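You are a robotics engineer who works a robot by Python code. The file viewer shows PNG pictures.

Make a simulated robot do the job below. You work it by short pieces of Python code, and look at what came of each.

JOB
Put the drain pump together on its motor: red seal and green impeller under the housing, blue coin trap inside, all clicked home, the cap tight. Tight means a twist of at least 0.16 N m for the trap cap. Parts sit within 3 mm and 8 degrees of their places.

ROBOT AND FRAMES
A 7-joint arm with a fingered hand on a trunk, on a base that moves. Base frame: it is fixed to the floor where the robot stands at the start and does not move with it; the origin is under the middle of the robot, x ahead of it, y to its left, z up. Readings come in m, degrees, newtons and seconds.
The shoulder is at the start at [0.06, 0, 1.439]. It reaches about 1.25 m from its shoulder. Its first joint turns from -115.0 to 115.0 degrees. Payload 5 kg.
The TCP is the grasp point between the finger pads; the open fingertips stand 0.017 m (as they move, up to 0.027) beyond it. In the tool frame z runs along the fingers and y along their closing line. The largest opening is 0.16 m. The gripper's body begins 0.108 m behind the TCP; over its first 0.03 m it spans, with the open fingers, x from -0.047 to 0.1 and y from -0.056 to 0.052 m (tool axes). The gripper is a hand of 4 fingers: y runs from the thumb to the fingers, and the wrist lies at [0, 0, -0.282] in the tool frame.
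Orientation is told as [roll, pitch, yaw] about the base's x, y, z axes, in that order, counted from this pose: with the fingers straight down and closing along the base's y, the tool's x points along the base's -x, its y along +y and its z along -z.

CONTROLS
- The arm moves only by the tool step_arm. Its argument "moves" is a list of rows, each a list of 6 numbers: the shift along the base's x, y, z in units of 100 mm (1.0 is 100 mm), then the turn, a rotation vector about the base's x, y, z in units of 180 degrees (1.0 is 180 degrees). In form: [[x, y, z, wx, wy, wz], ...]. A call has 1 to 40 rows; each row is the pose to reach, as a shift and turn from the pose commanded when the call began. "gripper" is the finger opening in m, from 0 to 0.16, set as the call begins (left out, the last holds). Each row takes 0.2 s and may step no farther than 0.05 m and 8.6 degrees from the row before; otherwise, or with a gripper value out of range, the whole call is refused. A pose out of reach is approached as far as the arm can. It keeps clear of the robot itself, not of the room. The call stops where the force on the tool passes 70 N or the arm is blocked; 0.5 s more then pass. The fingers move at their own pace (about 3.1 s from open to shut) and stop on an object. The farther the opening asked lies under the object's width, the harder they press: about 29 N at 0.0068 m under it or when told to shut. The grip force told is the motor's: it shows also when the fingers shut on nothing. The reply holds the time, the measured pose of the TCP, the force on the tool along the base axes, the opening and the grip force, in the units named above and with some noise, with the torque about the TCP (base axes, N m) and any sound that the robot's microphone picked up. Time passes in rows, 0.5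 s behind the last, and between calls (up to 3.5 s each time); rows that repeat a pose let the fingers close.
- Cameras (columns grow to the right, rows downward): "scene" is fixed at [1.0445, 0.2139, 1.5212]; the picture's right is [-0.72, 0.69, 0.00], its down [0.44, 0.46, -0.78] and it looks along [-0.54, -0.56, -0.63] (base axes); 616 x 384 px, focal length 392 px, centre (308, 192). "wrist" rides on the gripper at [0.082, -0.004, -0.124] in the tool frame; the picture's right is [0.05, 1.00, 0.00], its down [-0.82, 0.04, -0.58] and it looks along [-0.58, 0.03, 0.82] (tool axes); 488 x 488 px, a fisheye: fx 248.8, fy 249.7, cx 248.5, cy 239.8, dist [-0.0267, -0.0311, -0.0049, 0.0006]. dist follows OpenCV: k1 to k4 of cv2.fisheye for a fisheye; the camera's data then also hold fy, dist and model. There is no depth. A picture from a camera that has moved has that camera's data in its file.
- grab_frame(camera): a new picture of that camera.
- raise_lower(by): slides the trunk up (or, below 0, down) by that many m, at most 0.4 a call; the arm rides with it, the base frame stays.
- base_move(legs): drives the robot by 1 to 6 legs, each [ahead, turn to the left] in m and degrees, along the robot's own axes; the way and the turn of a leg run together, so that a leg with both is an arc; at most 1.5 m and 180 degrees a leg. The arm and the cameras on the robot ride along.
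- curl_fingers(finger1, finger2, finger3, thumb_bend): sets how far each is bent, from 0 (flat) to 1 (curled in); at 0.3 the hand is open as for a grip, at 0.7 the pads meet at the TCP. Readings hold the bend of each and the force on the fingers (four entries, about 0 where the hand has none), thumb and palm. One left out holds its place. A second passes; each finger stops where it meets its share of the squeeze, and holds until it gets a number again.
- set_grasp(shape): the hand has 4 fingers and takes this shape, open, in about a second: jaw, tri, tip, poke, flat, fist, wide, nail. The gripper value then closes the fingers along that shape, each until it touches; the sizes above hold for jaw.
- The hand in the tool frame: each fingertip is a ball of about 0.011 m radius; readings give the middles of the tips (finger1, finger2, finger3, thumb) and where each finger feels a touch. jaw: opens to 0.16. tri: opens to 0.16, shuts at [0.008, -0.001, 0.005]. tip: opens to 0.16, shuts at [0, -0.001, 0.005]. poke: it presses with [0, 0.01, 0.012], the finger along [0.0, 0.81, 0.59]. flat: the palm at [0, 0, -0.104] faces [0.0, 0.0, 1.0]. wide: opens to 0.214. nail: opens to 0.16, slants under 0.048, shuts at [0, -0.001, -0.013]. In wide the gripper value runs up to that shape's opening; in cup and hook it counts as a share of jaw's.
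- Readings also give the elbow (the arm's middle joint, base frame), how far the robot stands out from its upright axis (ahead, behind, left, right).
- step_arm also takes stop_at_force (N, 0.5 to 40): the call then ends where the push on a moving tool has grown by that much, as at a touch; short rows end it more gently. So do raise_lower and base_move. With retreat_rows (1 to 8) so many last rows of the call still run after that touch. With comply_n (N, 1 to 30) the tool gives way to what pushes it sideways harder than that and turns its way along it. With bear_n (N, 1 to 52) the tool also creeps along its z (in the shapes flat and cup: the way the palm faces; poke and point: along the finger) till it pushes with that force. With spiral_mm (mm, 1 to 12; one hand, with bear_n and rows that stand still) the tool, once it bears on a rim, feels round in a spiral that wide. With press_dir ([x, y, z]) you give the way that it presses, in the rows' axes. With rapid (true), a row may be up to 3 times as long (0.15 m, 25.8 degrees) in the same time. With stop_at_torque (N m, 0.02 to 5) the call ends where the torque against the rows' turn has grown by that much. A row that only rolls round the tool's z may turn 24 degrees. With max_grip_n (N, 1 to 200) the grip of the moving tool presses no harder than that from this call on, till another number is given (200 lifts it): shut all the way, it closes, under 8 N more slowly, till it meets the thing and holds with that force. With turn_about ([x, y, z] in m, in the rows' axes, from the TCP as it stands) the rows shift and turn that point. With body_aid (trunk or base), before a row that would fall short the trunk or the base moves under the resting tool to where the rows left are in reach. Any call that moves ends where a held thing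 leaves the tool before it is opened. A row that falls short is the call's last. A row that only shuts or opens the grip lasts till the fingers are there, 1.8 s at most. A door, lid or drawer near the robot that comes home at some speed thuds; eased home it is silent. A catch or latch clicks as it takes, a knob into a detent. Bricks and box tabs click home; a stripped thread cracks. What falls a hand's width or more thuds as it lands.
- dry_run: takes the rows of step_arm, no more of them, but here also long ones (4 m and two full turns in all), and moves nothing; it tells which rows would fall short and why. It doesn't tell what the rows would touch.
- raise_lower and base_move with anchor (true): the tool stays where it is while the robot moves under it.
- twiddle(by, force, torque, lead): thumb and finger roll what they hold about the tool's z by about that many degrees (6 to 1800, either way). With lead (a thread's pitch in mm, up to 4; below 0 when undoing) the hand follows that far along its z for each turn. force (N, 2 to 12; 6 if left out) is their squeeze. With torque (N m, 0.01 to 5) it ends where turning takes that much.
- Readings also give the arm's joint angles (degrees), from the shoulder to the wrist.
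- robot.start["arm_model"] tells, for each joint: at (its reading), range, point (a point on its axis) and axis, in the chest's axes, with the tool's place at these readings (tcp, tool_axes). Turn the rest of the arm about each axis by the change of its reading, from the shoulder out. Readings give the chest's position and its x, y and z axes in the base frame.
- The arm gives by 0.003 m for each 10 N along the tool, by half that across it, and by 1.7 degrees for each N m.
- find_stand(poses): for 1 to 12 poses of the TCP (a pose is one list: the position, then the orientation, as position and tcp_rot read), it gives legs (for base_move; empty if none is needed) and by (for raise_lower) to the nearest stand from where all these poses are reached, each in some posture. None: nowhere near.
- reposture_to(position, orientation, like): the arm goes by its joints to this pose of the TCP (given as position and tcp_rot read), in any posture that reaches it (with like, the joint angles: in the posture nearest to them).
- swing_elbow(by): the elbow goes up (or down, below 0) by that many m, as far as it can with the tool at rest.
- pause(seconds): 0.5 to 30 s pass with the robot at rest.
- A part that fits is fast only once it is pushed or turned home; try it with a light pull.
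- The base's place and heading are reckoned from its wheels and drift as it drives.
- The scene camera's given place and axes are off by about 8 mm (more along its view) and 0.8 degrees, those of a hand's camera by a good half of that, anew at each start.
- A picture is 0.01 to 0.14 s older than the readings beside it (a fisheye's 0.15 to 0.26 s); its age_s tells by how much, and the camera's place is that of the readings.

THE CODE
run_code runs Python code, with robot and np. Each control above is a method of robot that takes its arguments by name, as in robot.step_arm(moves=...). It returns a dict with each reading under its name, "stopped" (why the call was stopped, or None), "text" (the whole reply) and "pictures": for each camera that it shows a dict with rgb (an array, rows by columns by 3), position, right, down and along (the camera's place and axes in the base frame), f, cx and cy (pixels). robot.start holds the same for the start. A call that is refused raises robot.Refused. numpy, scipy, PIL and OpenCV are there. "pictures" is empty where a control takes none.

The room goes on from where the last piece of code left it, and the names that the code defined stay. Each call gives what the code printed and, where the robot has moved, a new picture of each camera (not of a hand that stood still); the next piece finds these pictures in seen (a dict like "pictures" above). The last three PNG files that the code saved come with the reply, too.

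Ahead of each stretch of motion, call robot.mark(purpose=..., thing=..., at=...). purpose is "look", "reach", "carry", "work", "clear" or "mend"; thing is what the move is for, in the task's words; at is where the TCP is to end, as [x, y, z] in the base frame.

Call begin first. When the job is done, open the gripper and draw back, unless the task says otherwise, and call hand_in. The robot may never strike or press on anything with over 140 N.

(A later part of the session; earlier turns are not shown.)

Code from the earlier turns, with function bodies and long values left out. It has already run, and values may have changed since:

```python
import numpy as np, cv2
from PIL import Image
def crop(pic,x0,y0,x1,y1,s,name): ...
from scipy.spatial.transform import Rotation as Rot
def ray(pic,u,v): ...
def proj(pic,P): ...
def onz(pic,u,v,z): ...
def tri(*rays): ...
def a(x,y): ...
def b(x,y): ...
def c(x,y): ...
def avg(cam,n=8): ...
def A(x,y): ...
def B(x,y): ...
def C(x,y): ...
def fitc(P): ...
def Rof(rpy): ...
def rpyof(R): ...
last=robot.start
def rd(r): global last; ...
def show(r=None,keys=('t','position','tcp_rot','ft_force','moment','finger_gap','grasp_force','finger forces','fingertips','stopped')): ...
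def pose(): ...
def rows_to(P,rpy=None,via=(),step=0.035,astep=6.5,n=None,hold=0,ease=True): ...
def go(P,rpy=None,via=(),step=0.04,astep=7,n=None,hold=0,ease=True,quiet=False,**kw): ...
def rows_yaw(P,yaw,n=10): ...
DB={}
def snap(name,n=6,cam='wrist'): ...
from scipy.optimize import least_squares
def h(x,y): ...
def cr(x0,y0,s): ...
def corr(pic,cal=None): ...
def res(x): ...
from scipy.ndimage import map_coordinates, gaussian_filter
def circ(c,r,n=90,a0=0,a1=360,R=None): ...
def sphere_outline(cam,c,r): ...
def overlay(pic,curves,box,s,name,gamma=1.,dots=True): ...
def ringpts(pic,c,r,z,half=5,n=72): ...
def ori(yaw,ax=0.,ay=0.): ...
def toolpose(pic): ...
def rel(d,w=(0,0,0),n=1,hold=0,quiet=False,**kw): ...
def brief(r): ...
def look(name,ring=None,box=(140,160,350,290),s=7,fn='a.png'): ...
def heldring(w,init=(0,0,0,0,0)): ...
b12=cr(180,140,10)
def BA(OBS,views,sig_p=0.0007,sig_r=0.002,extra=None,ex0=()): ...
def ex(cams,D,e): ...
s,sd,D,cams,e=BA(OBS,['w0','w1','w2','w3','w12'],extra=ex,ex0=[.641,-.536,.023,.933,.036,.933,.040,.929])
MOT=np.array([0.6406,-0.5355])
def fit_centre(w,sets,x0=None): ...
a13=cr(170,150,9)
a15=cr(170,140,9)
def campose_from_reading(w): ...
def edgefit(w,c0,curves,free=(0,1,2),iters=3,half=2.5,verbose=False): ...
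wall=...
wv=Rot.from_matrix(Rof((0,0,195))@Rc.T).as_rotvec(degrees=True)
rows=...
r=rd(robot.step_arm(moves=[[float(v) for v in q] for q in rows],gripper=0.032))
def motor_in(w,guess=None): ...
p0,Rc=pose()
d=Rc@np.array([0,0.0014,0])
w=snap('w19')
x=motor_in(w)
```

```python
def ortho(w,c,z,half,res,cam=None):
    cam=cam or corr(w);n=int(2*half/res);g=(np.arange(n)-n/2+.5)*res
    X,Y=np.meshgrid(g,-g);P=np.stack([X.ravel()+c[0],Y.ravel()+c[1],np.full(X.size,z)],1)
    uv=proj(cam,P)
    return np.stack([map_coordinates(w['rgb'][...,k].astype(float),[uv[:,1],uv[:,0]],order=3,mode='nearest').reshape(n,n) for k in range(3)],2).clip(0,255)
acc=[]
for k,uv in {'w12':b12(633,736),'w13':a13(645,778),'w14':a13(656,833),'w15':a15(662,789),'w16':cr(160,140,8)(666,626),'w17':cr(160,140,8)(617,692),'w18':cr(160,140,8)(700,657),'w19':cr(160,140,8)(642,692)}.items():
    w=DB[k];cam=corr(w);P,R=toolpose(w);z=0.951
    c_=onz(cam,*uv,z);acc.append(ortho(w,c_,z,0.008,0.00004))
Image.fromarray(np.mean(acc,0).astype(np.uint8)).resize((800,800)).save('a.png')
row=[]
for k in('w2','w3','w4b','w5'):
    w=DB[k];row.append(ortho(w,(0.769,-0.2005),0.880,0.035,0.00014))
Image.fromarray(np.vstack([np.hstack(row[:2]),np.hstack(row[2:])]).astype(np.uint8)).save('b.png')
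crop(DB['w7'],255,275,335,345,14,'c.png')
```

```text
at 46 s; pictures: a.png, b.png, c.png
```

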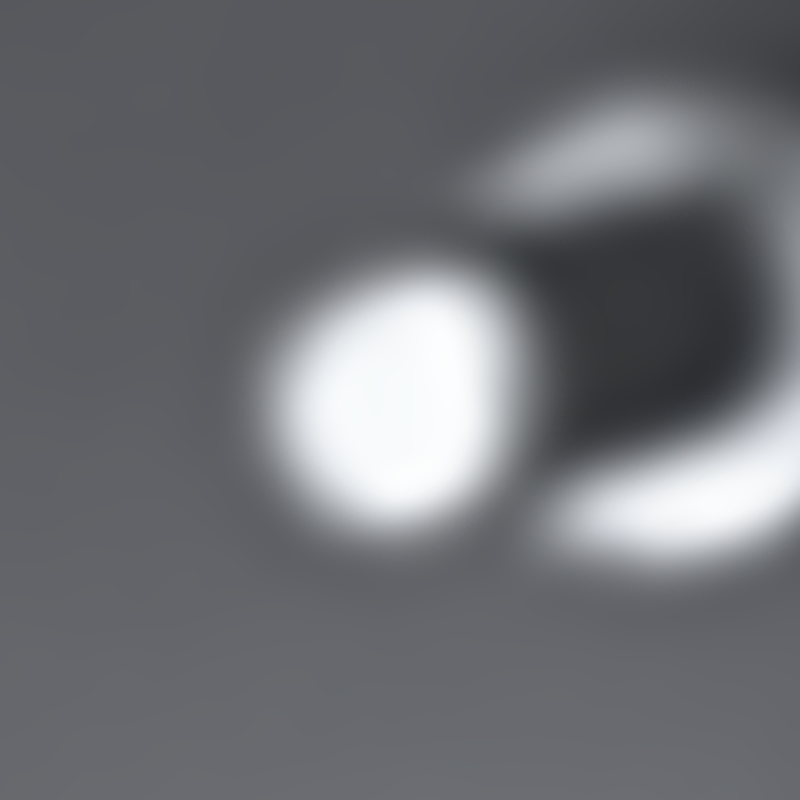

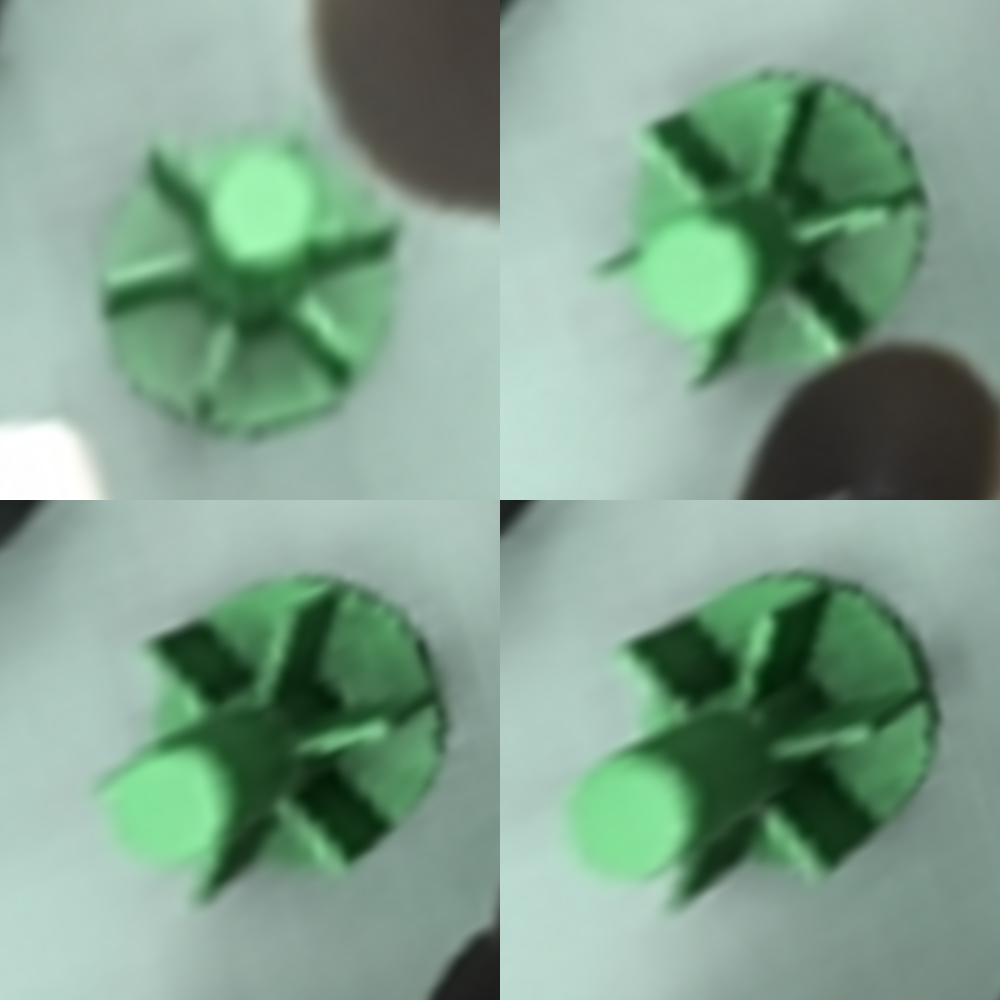

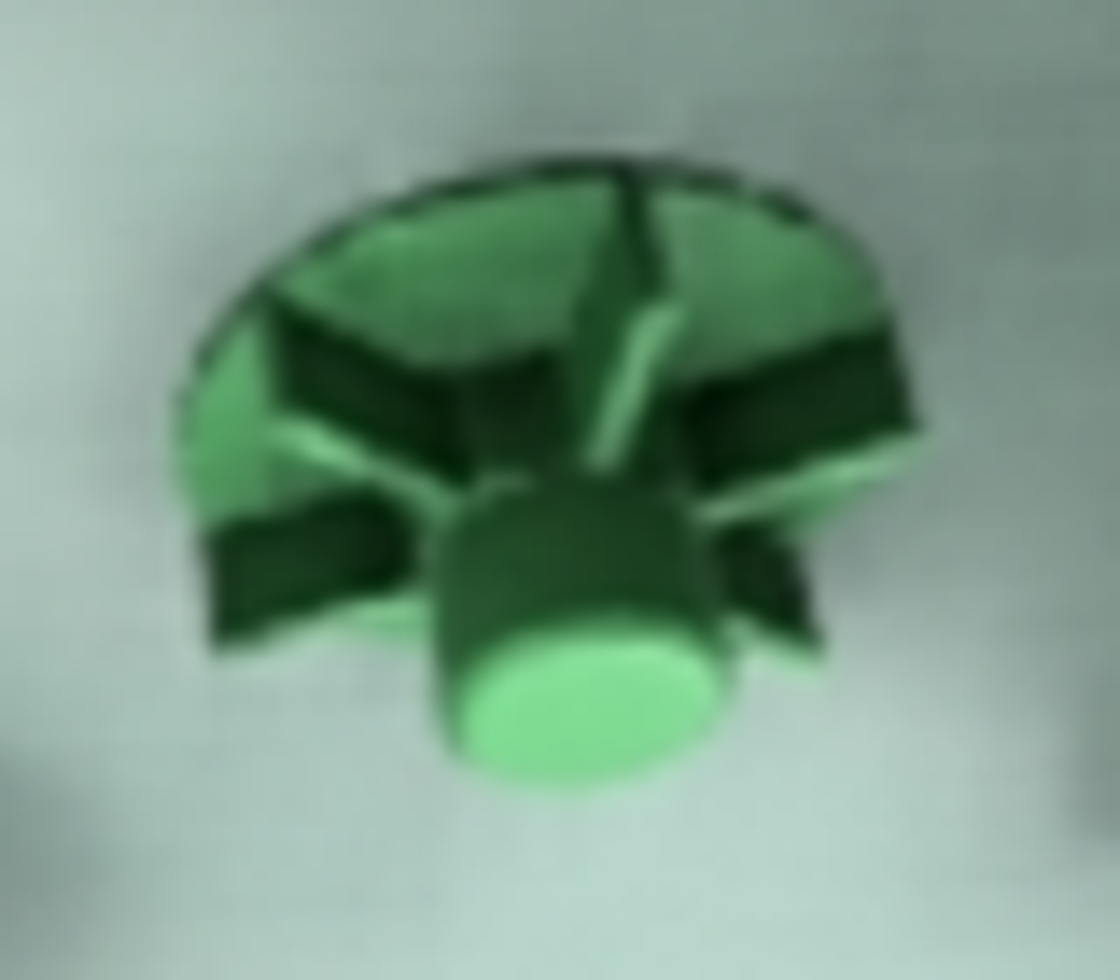

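```python
c7=cr(255,275,14);w=DB['w7'];cam=corr(w)
P,R=toolpose(w)
# mat height in this picture's frame, from the seal lying on it
rr=edgefit(w,(0.8275,-0.1425,0.002),[(0.0295,0.871,-50,80,'-','red'),(0.0295,0.871,145,245,'-','red')],half=4);print(rr)
zmat=0.8685+rr[0][2]
disc=fitc([onz(cam,*c7(*q),zmat+0.002) for q in[(178,420),(215,345),(330,245),(450,192),(600,177),(720,190),(830,245),(878,300),(200,510)]]);print('disc',disc)
def height_on_axis(cam,uv,c):
    o,d=ray(cam,*uv);t=((np.array(c)-o[:2])@d[:2])/(d[:2]@d[:2]);return o+t*d
print('hub top',height_on_axis(cam,c7(590,710),disc[0])-[0,0,zmat])
for bot,top in[((275,300),(275,425)),((885,325),(920,440)),((208,535),(215,655)),((625,185),(668,300))]:
    B_=onz(cam,*c7(*bot),zmat+0.002);T_=height_on_axis(cam,c7(*top),B_[:2]);v=B_[:2]-disc[0]
    print('vane',np.degrees(np.arctan2(v[1],v[0])),np.linalg.norm(v),T_[2]-zmat)
print('hub r',fitc([onz(cam,*c7(*q),zmat+0.024) for q in[(455,735),(590,632),(725,690),(570,790)]]))
print('imp - seal',disc[0]-rr[0][:2])
```

```text
(array([ 0.8266, -0.1403,  0.0061]), np.float64(0.12256996225158992), 57)
disc (array([ 0.7717, -0.197 ]), np.float64(0.020075976568011054), np.float64(0.0001609507506827935))
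hub top [ 0.7718 -0.1973  0.022 ]
vane 73.06257823499877 0.019081792277540584 0.010656030962121976
vane -51.143978263433986 0.020133331391366097 0.010512160744644117
vane 135.45303901093467 0.020287442384204355 0.010647781581262006
vane 11.466025597429507 0.01932393499295994 0.010427223542333275
hub r (array([ 0.7741, -0.1959]), np.float64(0.007120072662230883), np.float64(9.26439173646191e-05))
imp - seal [-0.055  -0.0567]
at 46 s; pictures: none, as the robot has not moved
```

```python
def in_tool_plane(w,uv,x):
    cam=corr(w);P,R=toolpose(w);o,d=ray(cam,*uv);o=R.T@(o-P);d=R.T@d;return o+d*(x-o[0])/d[0]
w=DB['w18'];f=cr(160,140,8)
for nm,uv in[('IP cap',f(75,650)),('IP cap top',f(75,562)),('IP cap right',f(250,660)),('MP cap',(98,257)),('MP left',(76,262)),('fDIP',f(1320,685))]:
    print(nm,[in_tool_plane(w,uv,x) for x in(0.012,0.016)])
for k in('w2','w4b','w5'):
    w=DB[k];Image.fromarray(np.hstack([ortho(w,(0.705,-0.2),0.8685,0.12,0.0004),ortho(w,(0.705,-0.2),0.899,0.12,0.0004)]).astype(np.uint8)).save({'w2':'a','w4b':'b','w5':'c'}[k]+'.png')
```

```text
IP cap [array([ 0.012 , -0.041 , -0.0165]), array([ 0.016 , -0.0387, -0.023 ])]
IP cap top [array([ 0.012 , -0.0443, -0.0045]), array([ 0.016 , -0.0418, -0.0117])]
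IP cap right [array([ 0.012 , -0.0288, -0.0171]), array([ 0.016 , -0.0273, -0.0236])]
MP cap [array([ 0.012 , -0.0686, -0.0495]), array([ 0.016 , -0.0646, -0.0541])]
MP left [array([ 0.012 , -0.0799, -0.0546]), array([ 0.016 , -0.0753, -0.0588])]
fDIP [array([ 0.012 ,  0.0427, -0.0142]), array([ 0.016 ,  0.04  , -0.0209])]
at 46 s; pictures: a.png, b.png, c.png
```

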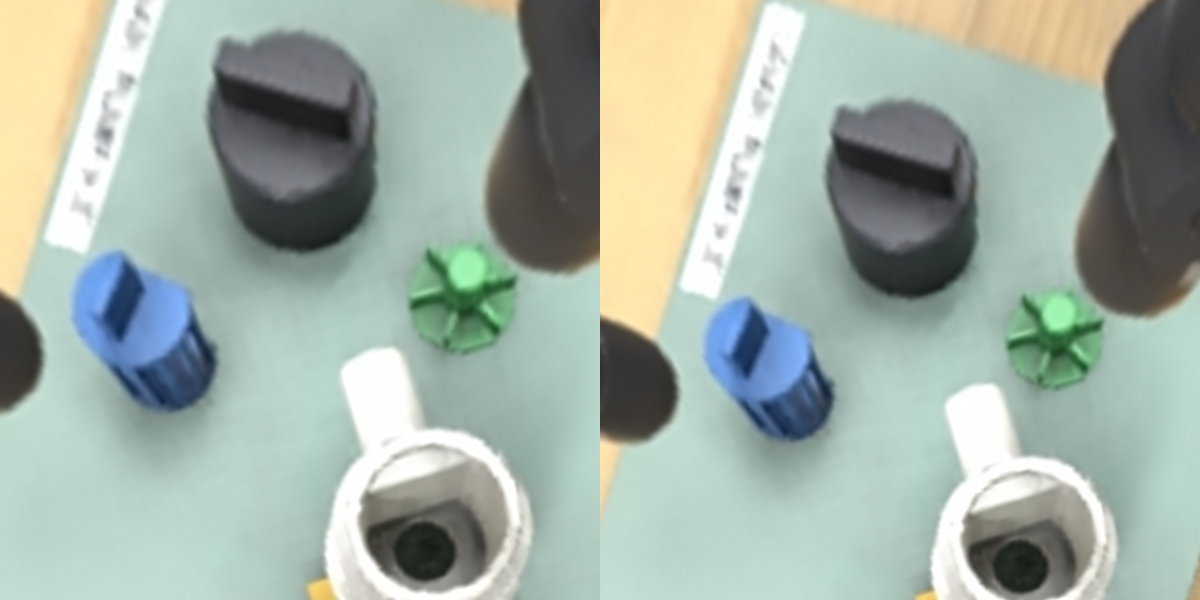

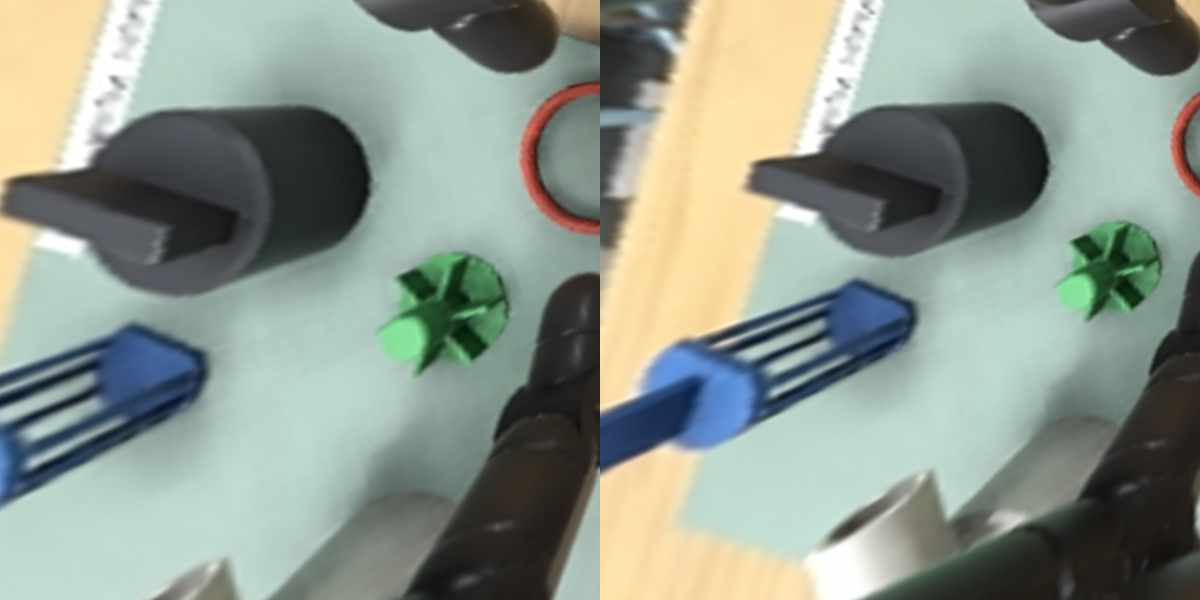

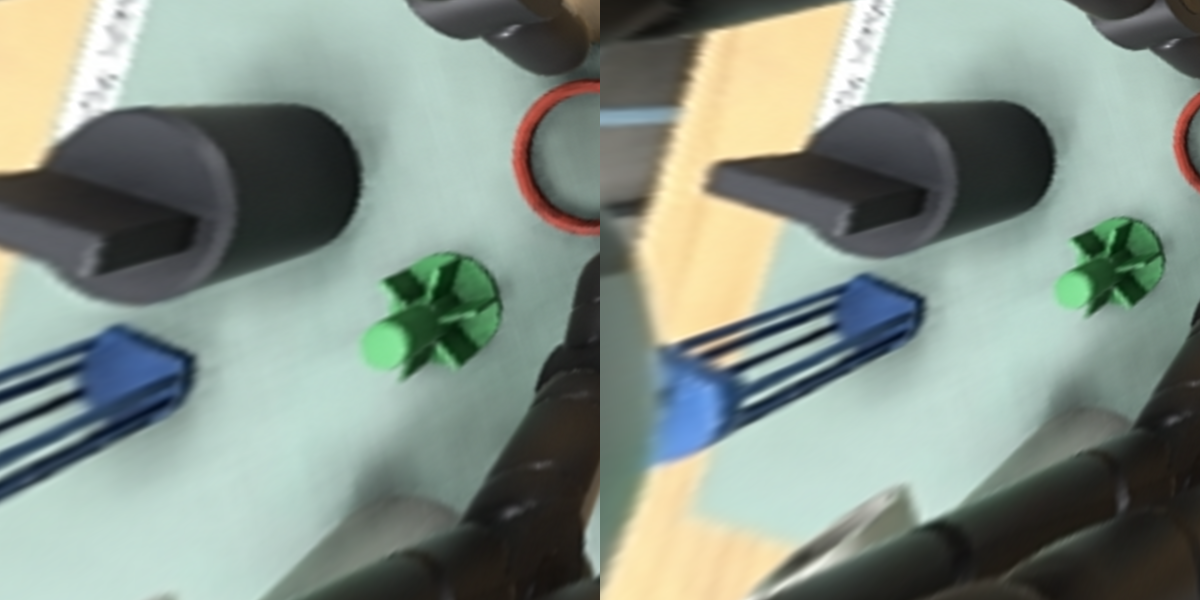

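```python
robot.mark(purpose='reach',thing='green impeller',at=[0.769,-0.2,0.889])
go((0.7695,-0.2,0.925),(0,0,254),via=[(0.648,-0.525,0.985),(0.725,-0.37,1.015),(0.766,-0.222,0.98)],step=0.04,hold=2,gripper=0.033,quiet=True);brief(last)
w=snap('w20');P,R=toolpose(w);tips=P+w['tips']@R.T;print(P,rpyof(R))
overlay(w,[sphere_outline(corr(w),t,0.011) for t in tips[[1,3]]],(170,140,320,260),9,'a.png',0.8)
Image.fromarray(w['rgb']).resize((1220,1220),Image.LANCZOS).save('b.png')
```

```text
t: 47.5
position: [0.6467, -0.5273, 0.9652]
tcp_rot: [-0.3, -0.1, -161.2]
ft_force: [-0.7, 0.2, -0.4]
moment: [0.01, 0.0, 0.0]
finger_gap: 0.0321
grasp_force: 0.1
bend: [0.03, 0.62, 0.01, 0.62]
finger forces: [0.0, 0.0, 0.0, 0.0, 0.0, 0.1]
fingertips: [[0.03, 0.1237, -0.0144], [0.0001, 0.0275, 0.006], [-0.0301, 0.1237, -0.014], [0.0, -0.0294, 0.0027]]
joint angles: [38.4, 67.6, -5.9, 75.7, 9.0, 37.4, 23.4]
joints allow a turn about the tool's z of: [180.0, -240.0]
stopped in row 4: the held thing left the tool; the commanded pose is now the measured one
STOP: stopped in row 4: the held thing left the tool; the commanded pose is now the measured one
[ 0.6463 -0.5266  0.9667] [  -0.235    -0.0312 -161.2598]
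at 47 s; pictures: scene, wrist, a.png, b.png
```

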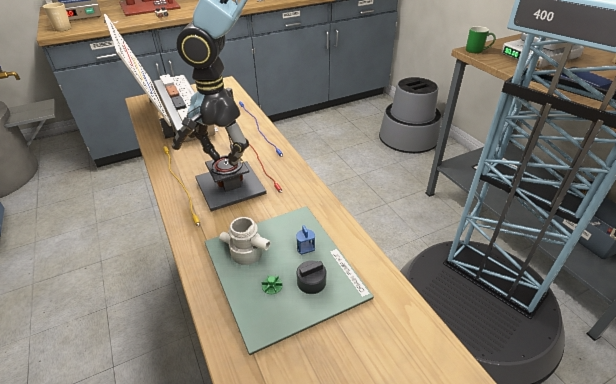

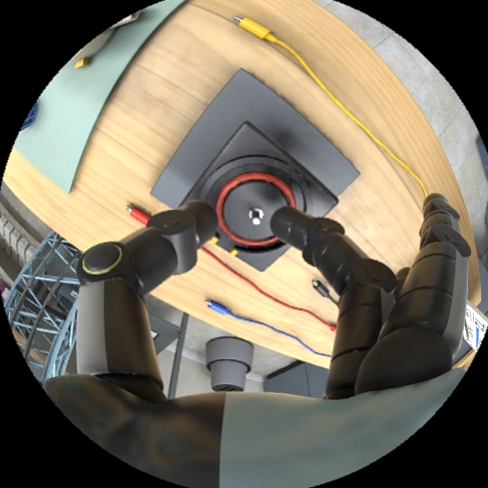

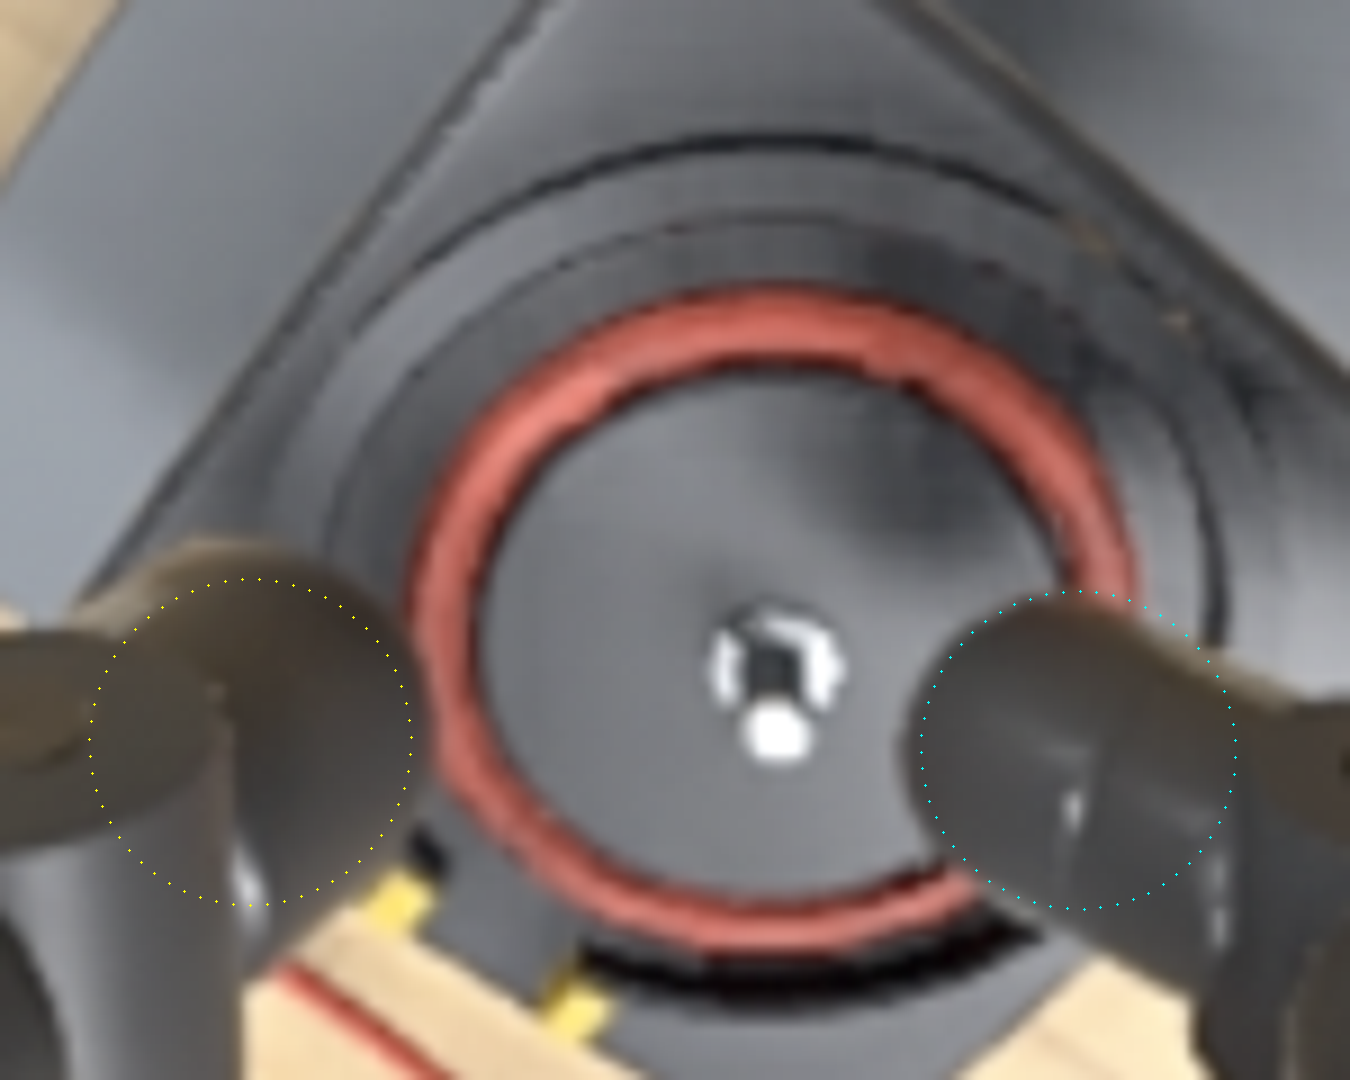

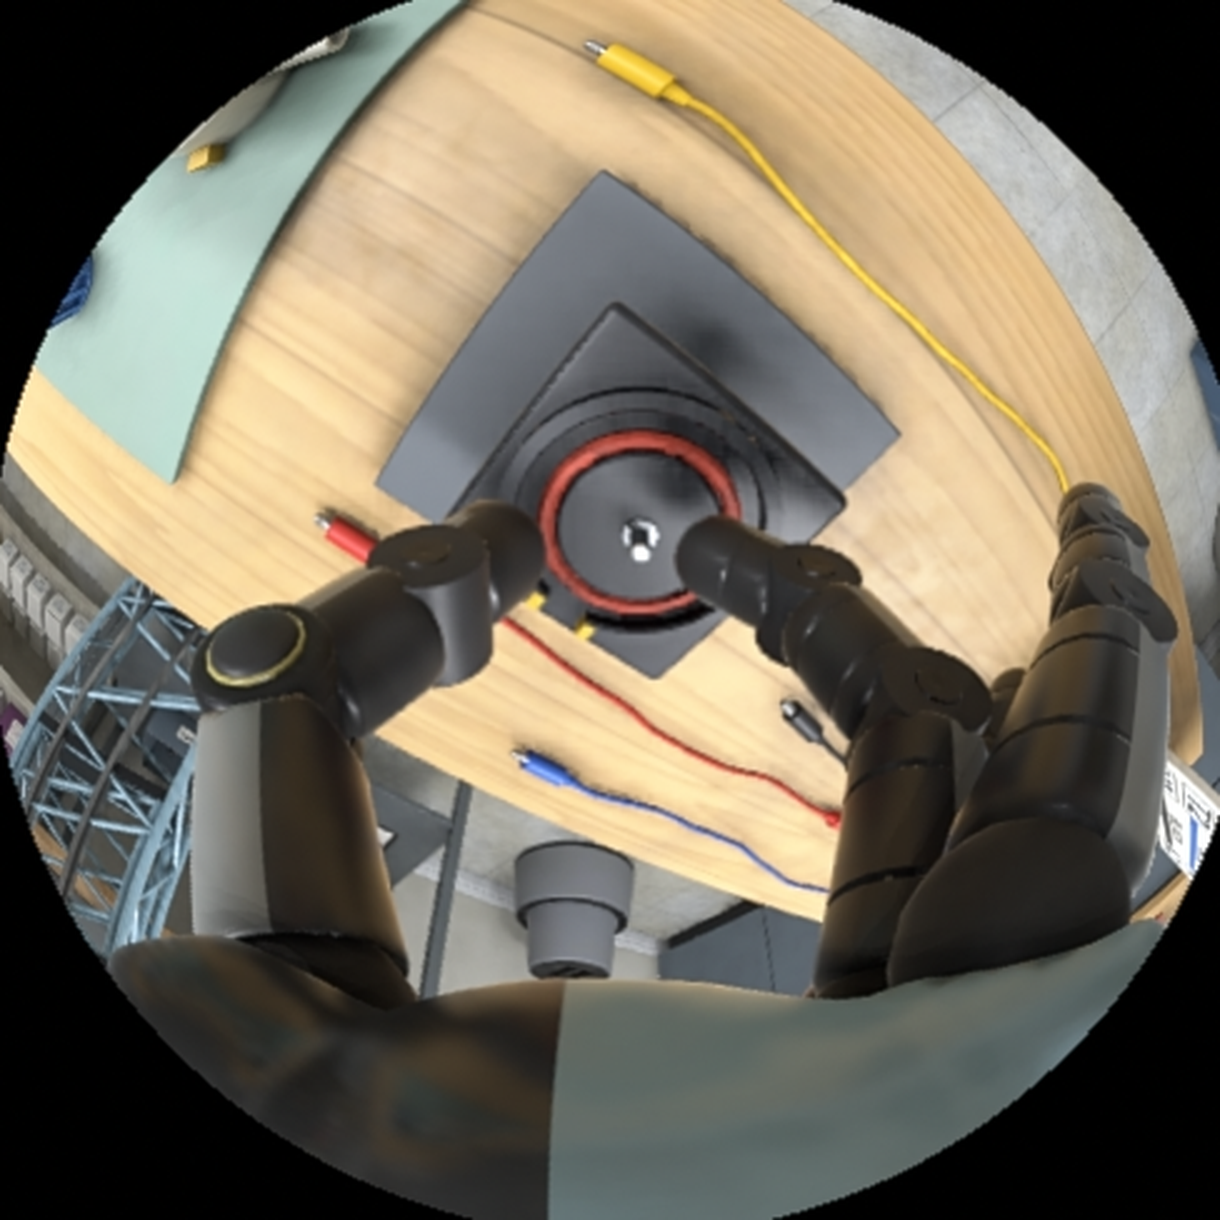

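```python
go((0.7695,-0.2,0.925),(0,0,254),via=[(0.66,-0.495,0.995),(0.725,-0.37,1.015),(0.766,-0.222,0.98)],step=0.04,hold=2,quiet=True);brief(last)
w=snap('w21');P,R=toolpose(w);tips=P+w['tips']@R.T;print(P,rpyof(R))
overlay(w,[sphere_outline(corr(w),t,0.011) for t in tips[[1,3]]],(170,140,320,260),9,'a.png',0.8)
Image.fromarray(w['rgb']).resize((1220,1220),Image.LANCZOS).save('b.png')
```

```text
t: 50.7
position: [0.7674, -0.1994, 0.9256]
tcp_rot: [-0.1, -0.1, -106.2]
ft_force: [0.5, -0.3, 0.7]
mean force: [0.4, 0.12, -0.5]
moment: [0.02, 0.02, 0.04]
finger_gap: 0.0322
grasp_force: 0.0
bend: [0.01, 0.62, 0.01, 0.62]
finger forces: [0.0, 0.0, 0.0, 0.0, 0.0, 0.0]
fingertips: [[0.0307, 0.1246, -0.0151], [0.0001, 0.0275, 0.006], [-0.0301, 0.1237, -0.014], [0.0, -0.0294, 0.0027]]
joint angles: [17.4, 67.4, 2.6, 84.0, -5.4, 28.8, 4.6]
joints allow a turn about the tool's z of: [210.0, -210.0]
[ 0.7689 -0.1981  0.9258] [  -0.0552   -0.0813 -106.1509]
at 51 s; pictures: scene, wrist, a.png, b.png
```

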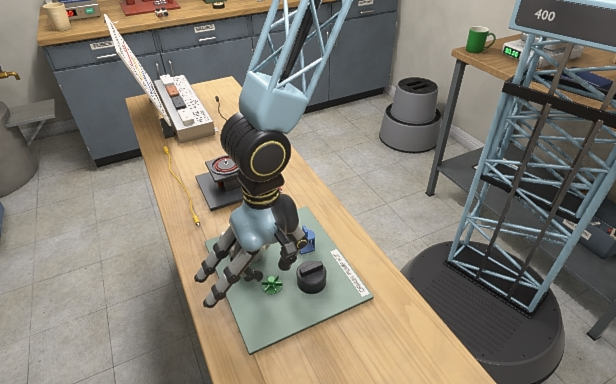

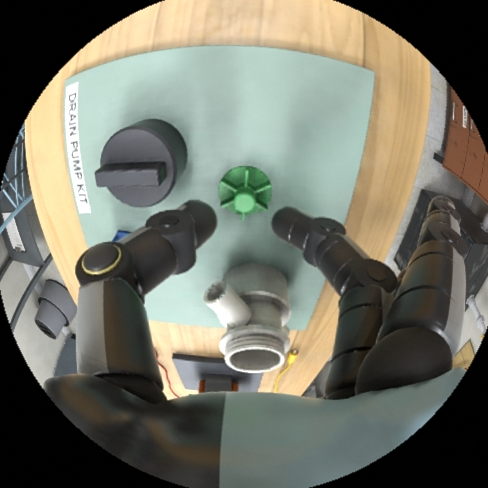

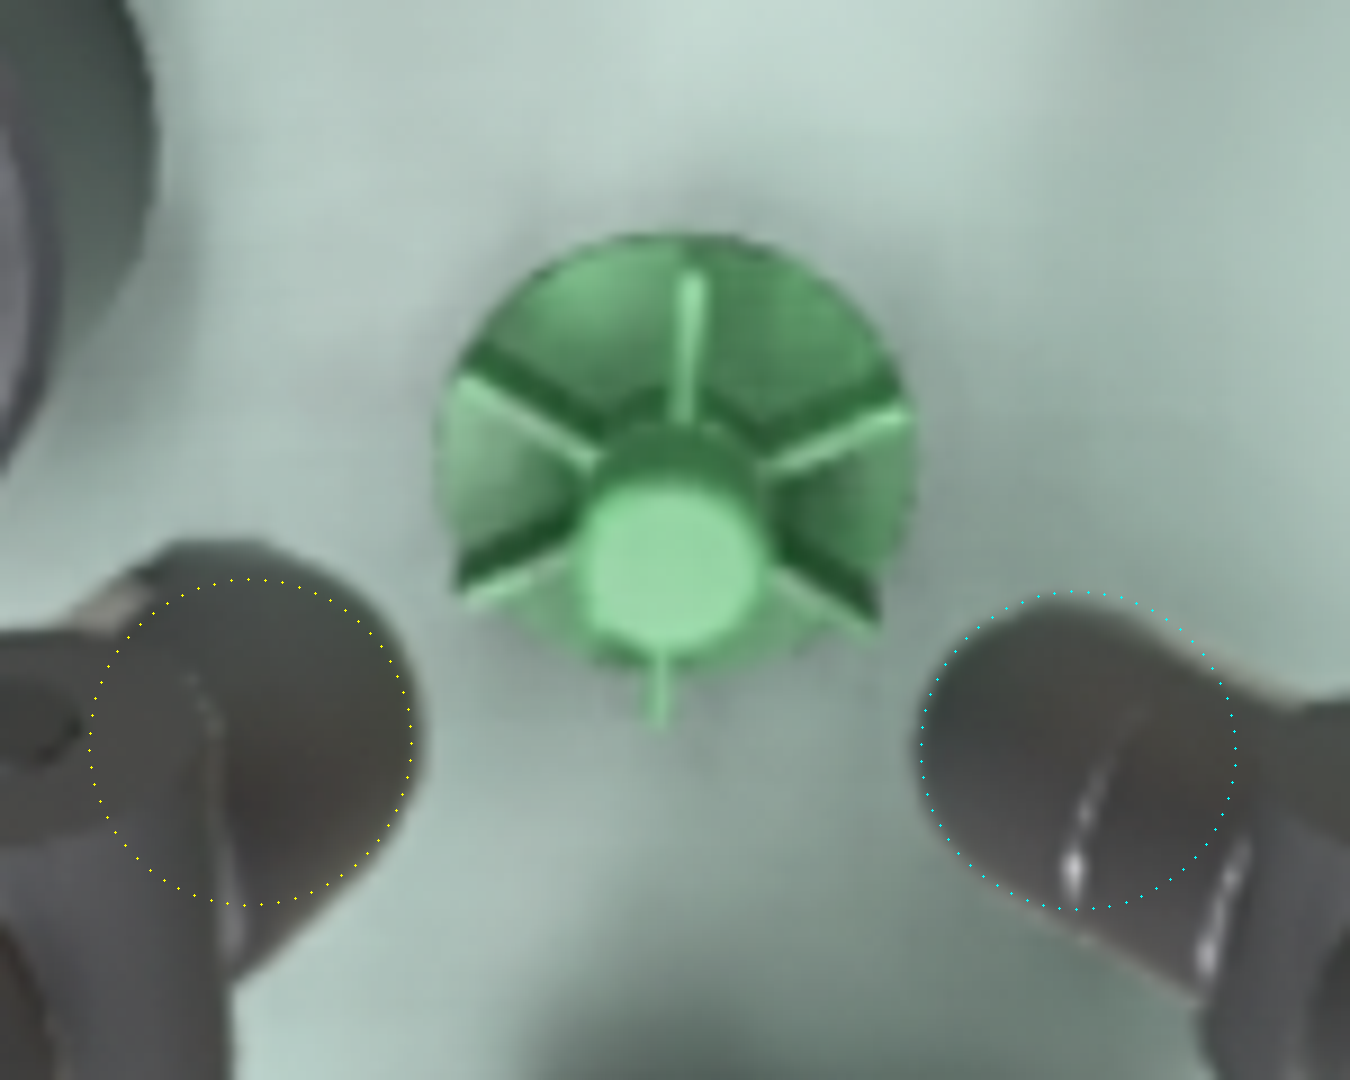

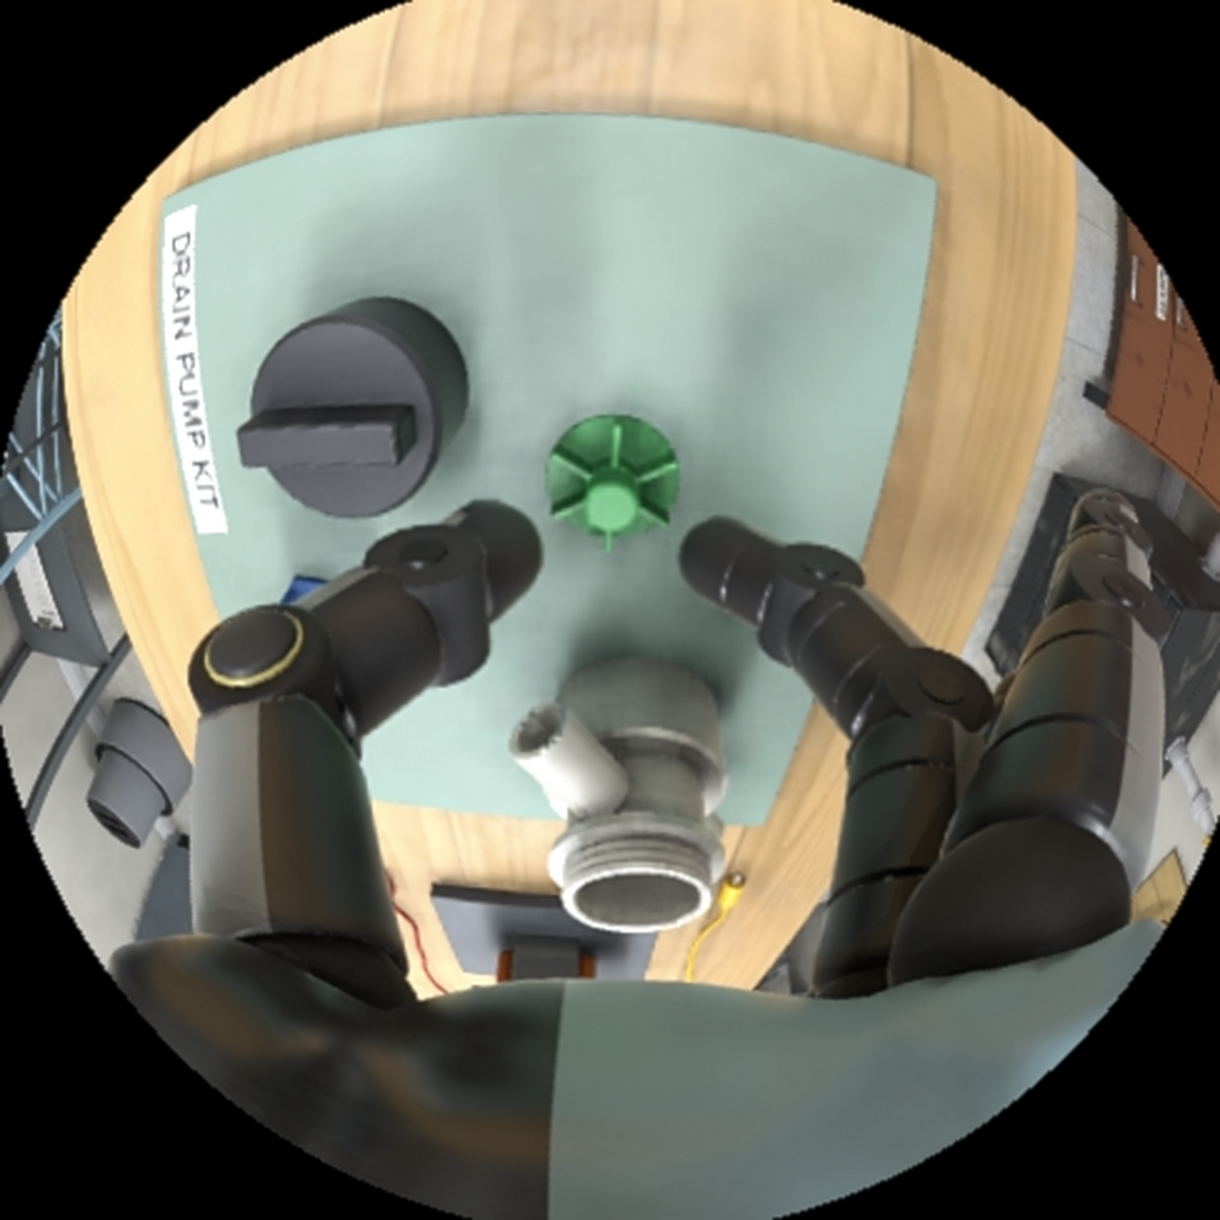

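```python
from scipy.ndimage import gaussian_filter1d as gf
def chans(w):
    im=w['rgb'].astype(float)
    return {'g':im.mean(2),'red':im[...,0]-0.5*(im[...,1]+im[...,2]),'green':im[...,1]-0.5*(im[...,0]+im[...,2]),'blue':im[...,2]-0.5*(im[...,0]+im[...,1]),'gr':(im[...,1]-im[...,0])/(im[...,1]+im[...,0]+10)*255}
def find_edges(w,cam,L,Lout,kind,cn,half=3,thr=0.0):
    ch=chans(w)[cn];UV=proj(cam,L);UO=proj(cam,Lout);T=np.gradient(UV,axis=0);out=[]
    for uv,uo,tn in zip(UV,UO,T):
        if np.hypot(uv[0]-244,uv[1]-244)>248 or uv.min()<5 or uv.max()>482: continue
        nn=np.array([tn[1],-tn[0]]);nn/=np.linalg.norm(nn)
        if nn@(uo-uv)<0:nn=-nn
        t=np.arange(-half-2,half+2.01,0.1);g=map_coordinates(ch,[uv[1]+t*nn[1],uv[0]+t*nn[0]],order=1)
        sc={'dark':gf(g,5,order=2)*100,'+':gf(g,5,order=1)*10,'-':-gf(g,5,order=1)*10}[kind]
        i=np.argmax(np.where(np.abs(t)<=half,sc,-1e9))
        if abs(t[i])>half-0.15 or sc[i]<thr: continue
        out.append((uv+t[i]*nn,nn,sc[i],g))
    return out
mat=[D[k] for k in('matA','matB','matC','matD')];mc=np.mean(mat,0)
MATOBS={}
for k in('w1','w2','w3','w4b','w5','w7','w12','w16','w21'):
    w=DB[k];cam=corr(campose_from_reading(w));ch=chans(w);o=[]
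    for j in range(4):
        A_,B_=mat[j],mat[(j+1)%4];L=A_+np.linspace(.03,.97,40)[:,None]*(B_-A_);nrm=(A_+B_)/2-mc;nrm/=np.linalg.norm(nrm)
        if (cam['position']-A_)@nrm>-0.01: continue   # side face would show
        for uv,nn,sc,g in find_edges(w,cam,L,L+nrm*.001,'-','gr',half=5,thr=6):
            pin=map_coordinates(ch['gr'],[[uv[1]-3*nn[1]],[uv[0]-3*nn[0]]],order=1)[0];po=map_coordinates(ch['gr'],[[uv[1]+3*nn[1]],[uv[0]+3*nn[0]]],order=1)[0]
            if pin>5 and po<-8:o.append((j,uv,nn))
    MATOBS[k]=o;print(k,len(o),end='; ')
RINGOBS={k:ringpts(DB[k],fitc([onz(corr(DB[k]),*uv,0.874) for uv in ringpts(DB[k],(0.827,-0.1412),0.027,0.874,half=10)[:,0]])[0],0.027,0.874,half=8) for k in('w3','w4b','w5','w7')}
print({k:len(v) for k,v in RINGOBS.items()})
WALLOBS={}
for k in('w12','w13','w14','w15','w16','w17','w18','w19'):
    w=DB[k];P,R=toolpose(w)
    g={'w12':(0.6406,-0.5356,-0.0005),'w13':(0.6424,-0.5314,0.0024),'w14':(0.6425,-0.5322,0.003)}.get(k)
    if g is None: g=edgefit(w,np.r_[MOT+[0.001,0.002]+(P-w['tcp'])[:2],0.004],[(0.0295,0.933,-50,80,'-','red'),(0.0295,0.933,145,245,'-','red')],half=5)[0]
    x=edgefit(w,g,[(0.0359,0.9352,-40,70,'dark','g'),(0.0359,0.9352,205,245,'+','g'),(0.0406,0.9352,-25,55,'-','g')])[0]
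    cam=corr(w);o=[]
    for (r_,a0,a1,kind,id_) in[(0.0359,-40,70,'dark',0),(0.0359,200,245,'+',0),(0.0406,-25,55,'-',1)]:
        if k=='w13' and a0==200: continue
        o+=[(id_,uv,nn) for uv,nn,sc,_ in find_edges(w,cam,circ(x+[0,0,.9352],r_,16,a0,a1),circ(x+[0,0,.9352],r_+.0005,16,a0,a1),kind,'g',half=1.8)]
    WALLOBS[k]=o;print(k,x,len(o))
w=DB['w21'];g=(255*(w['rgb']/255.)**0.8).astype(np.uint8)
crop(w,195,255,305,380,10,'a.png')
```

```text
w1 72; w2 121; w3 35; w4b 23; w5 18; w7 11; w12 20; w16 20; w21 93; {'w3': 72, 'w4b': 72, 'w5': 72, 'w7': 69}
w12 [ 0.6409 -0.5355  0.0016] 47
w13 [ 0.643  -0.5315  0.0053] 32
w14 [ 0.6418 -0.5311  0.005 ] 46
w15 [ 0.6427 -0.5328  0.005 ] 46
w16 [ 0.6411 -0.5328  0.0048] 42
w17 [ 0.6409 -0.5319  0.0049] 45
w18 [ 0.6425 -0.5338  0.0048] 47
w19 [ 0.6409 -0.5333  0.0039] 48
at 51 s; pictures: a.png
```

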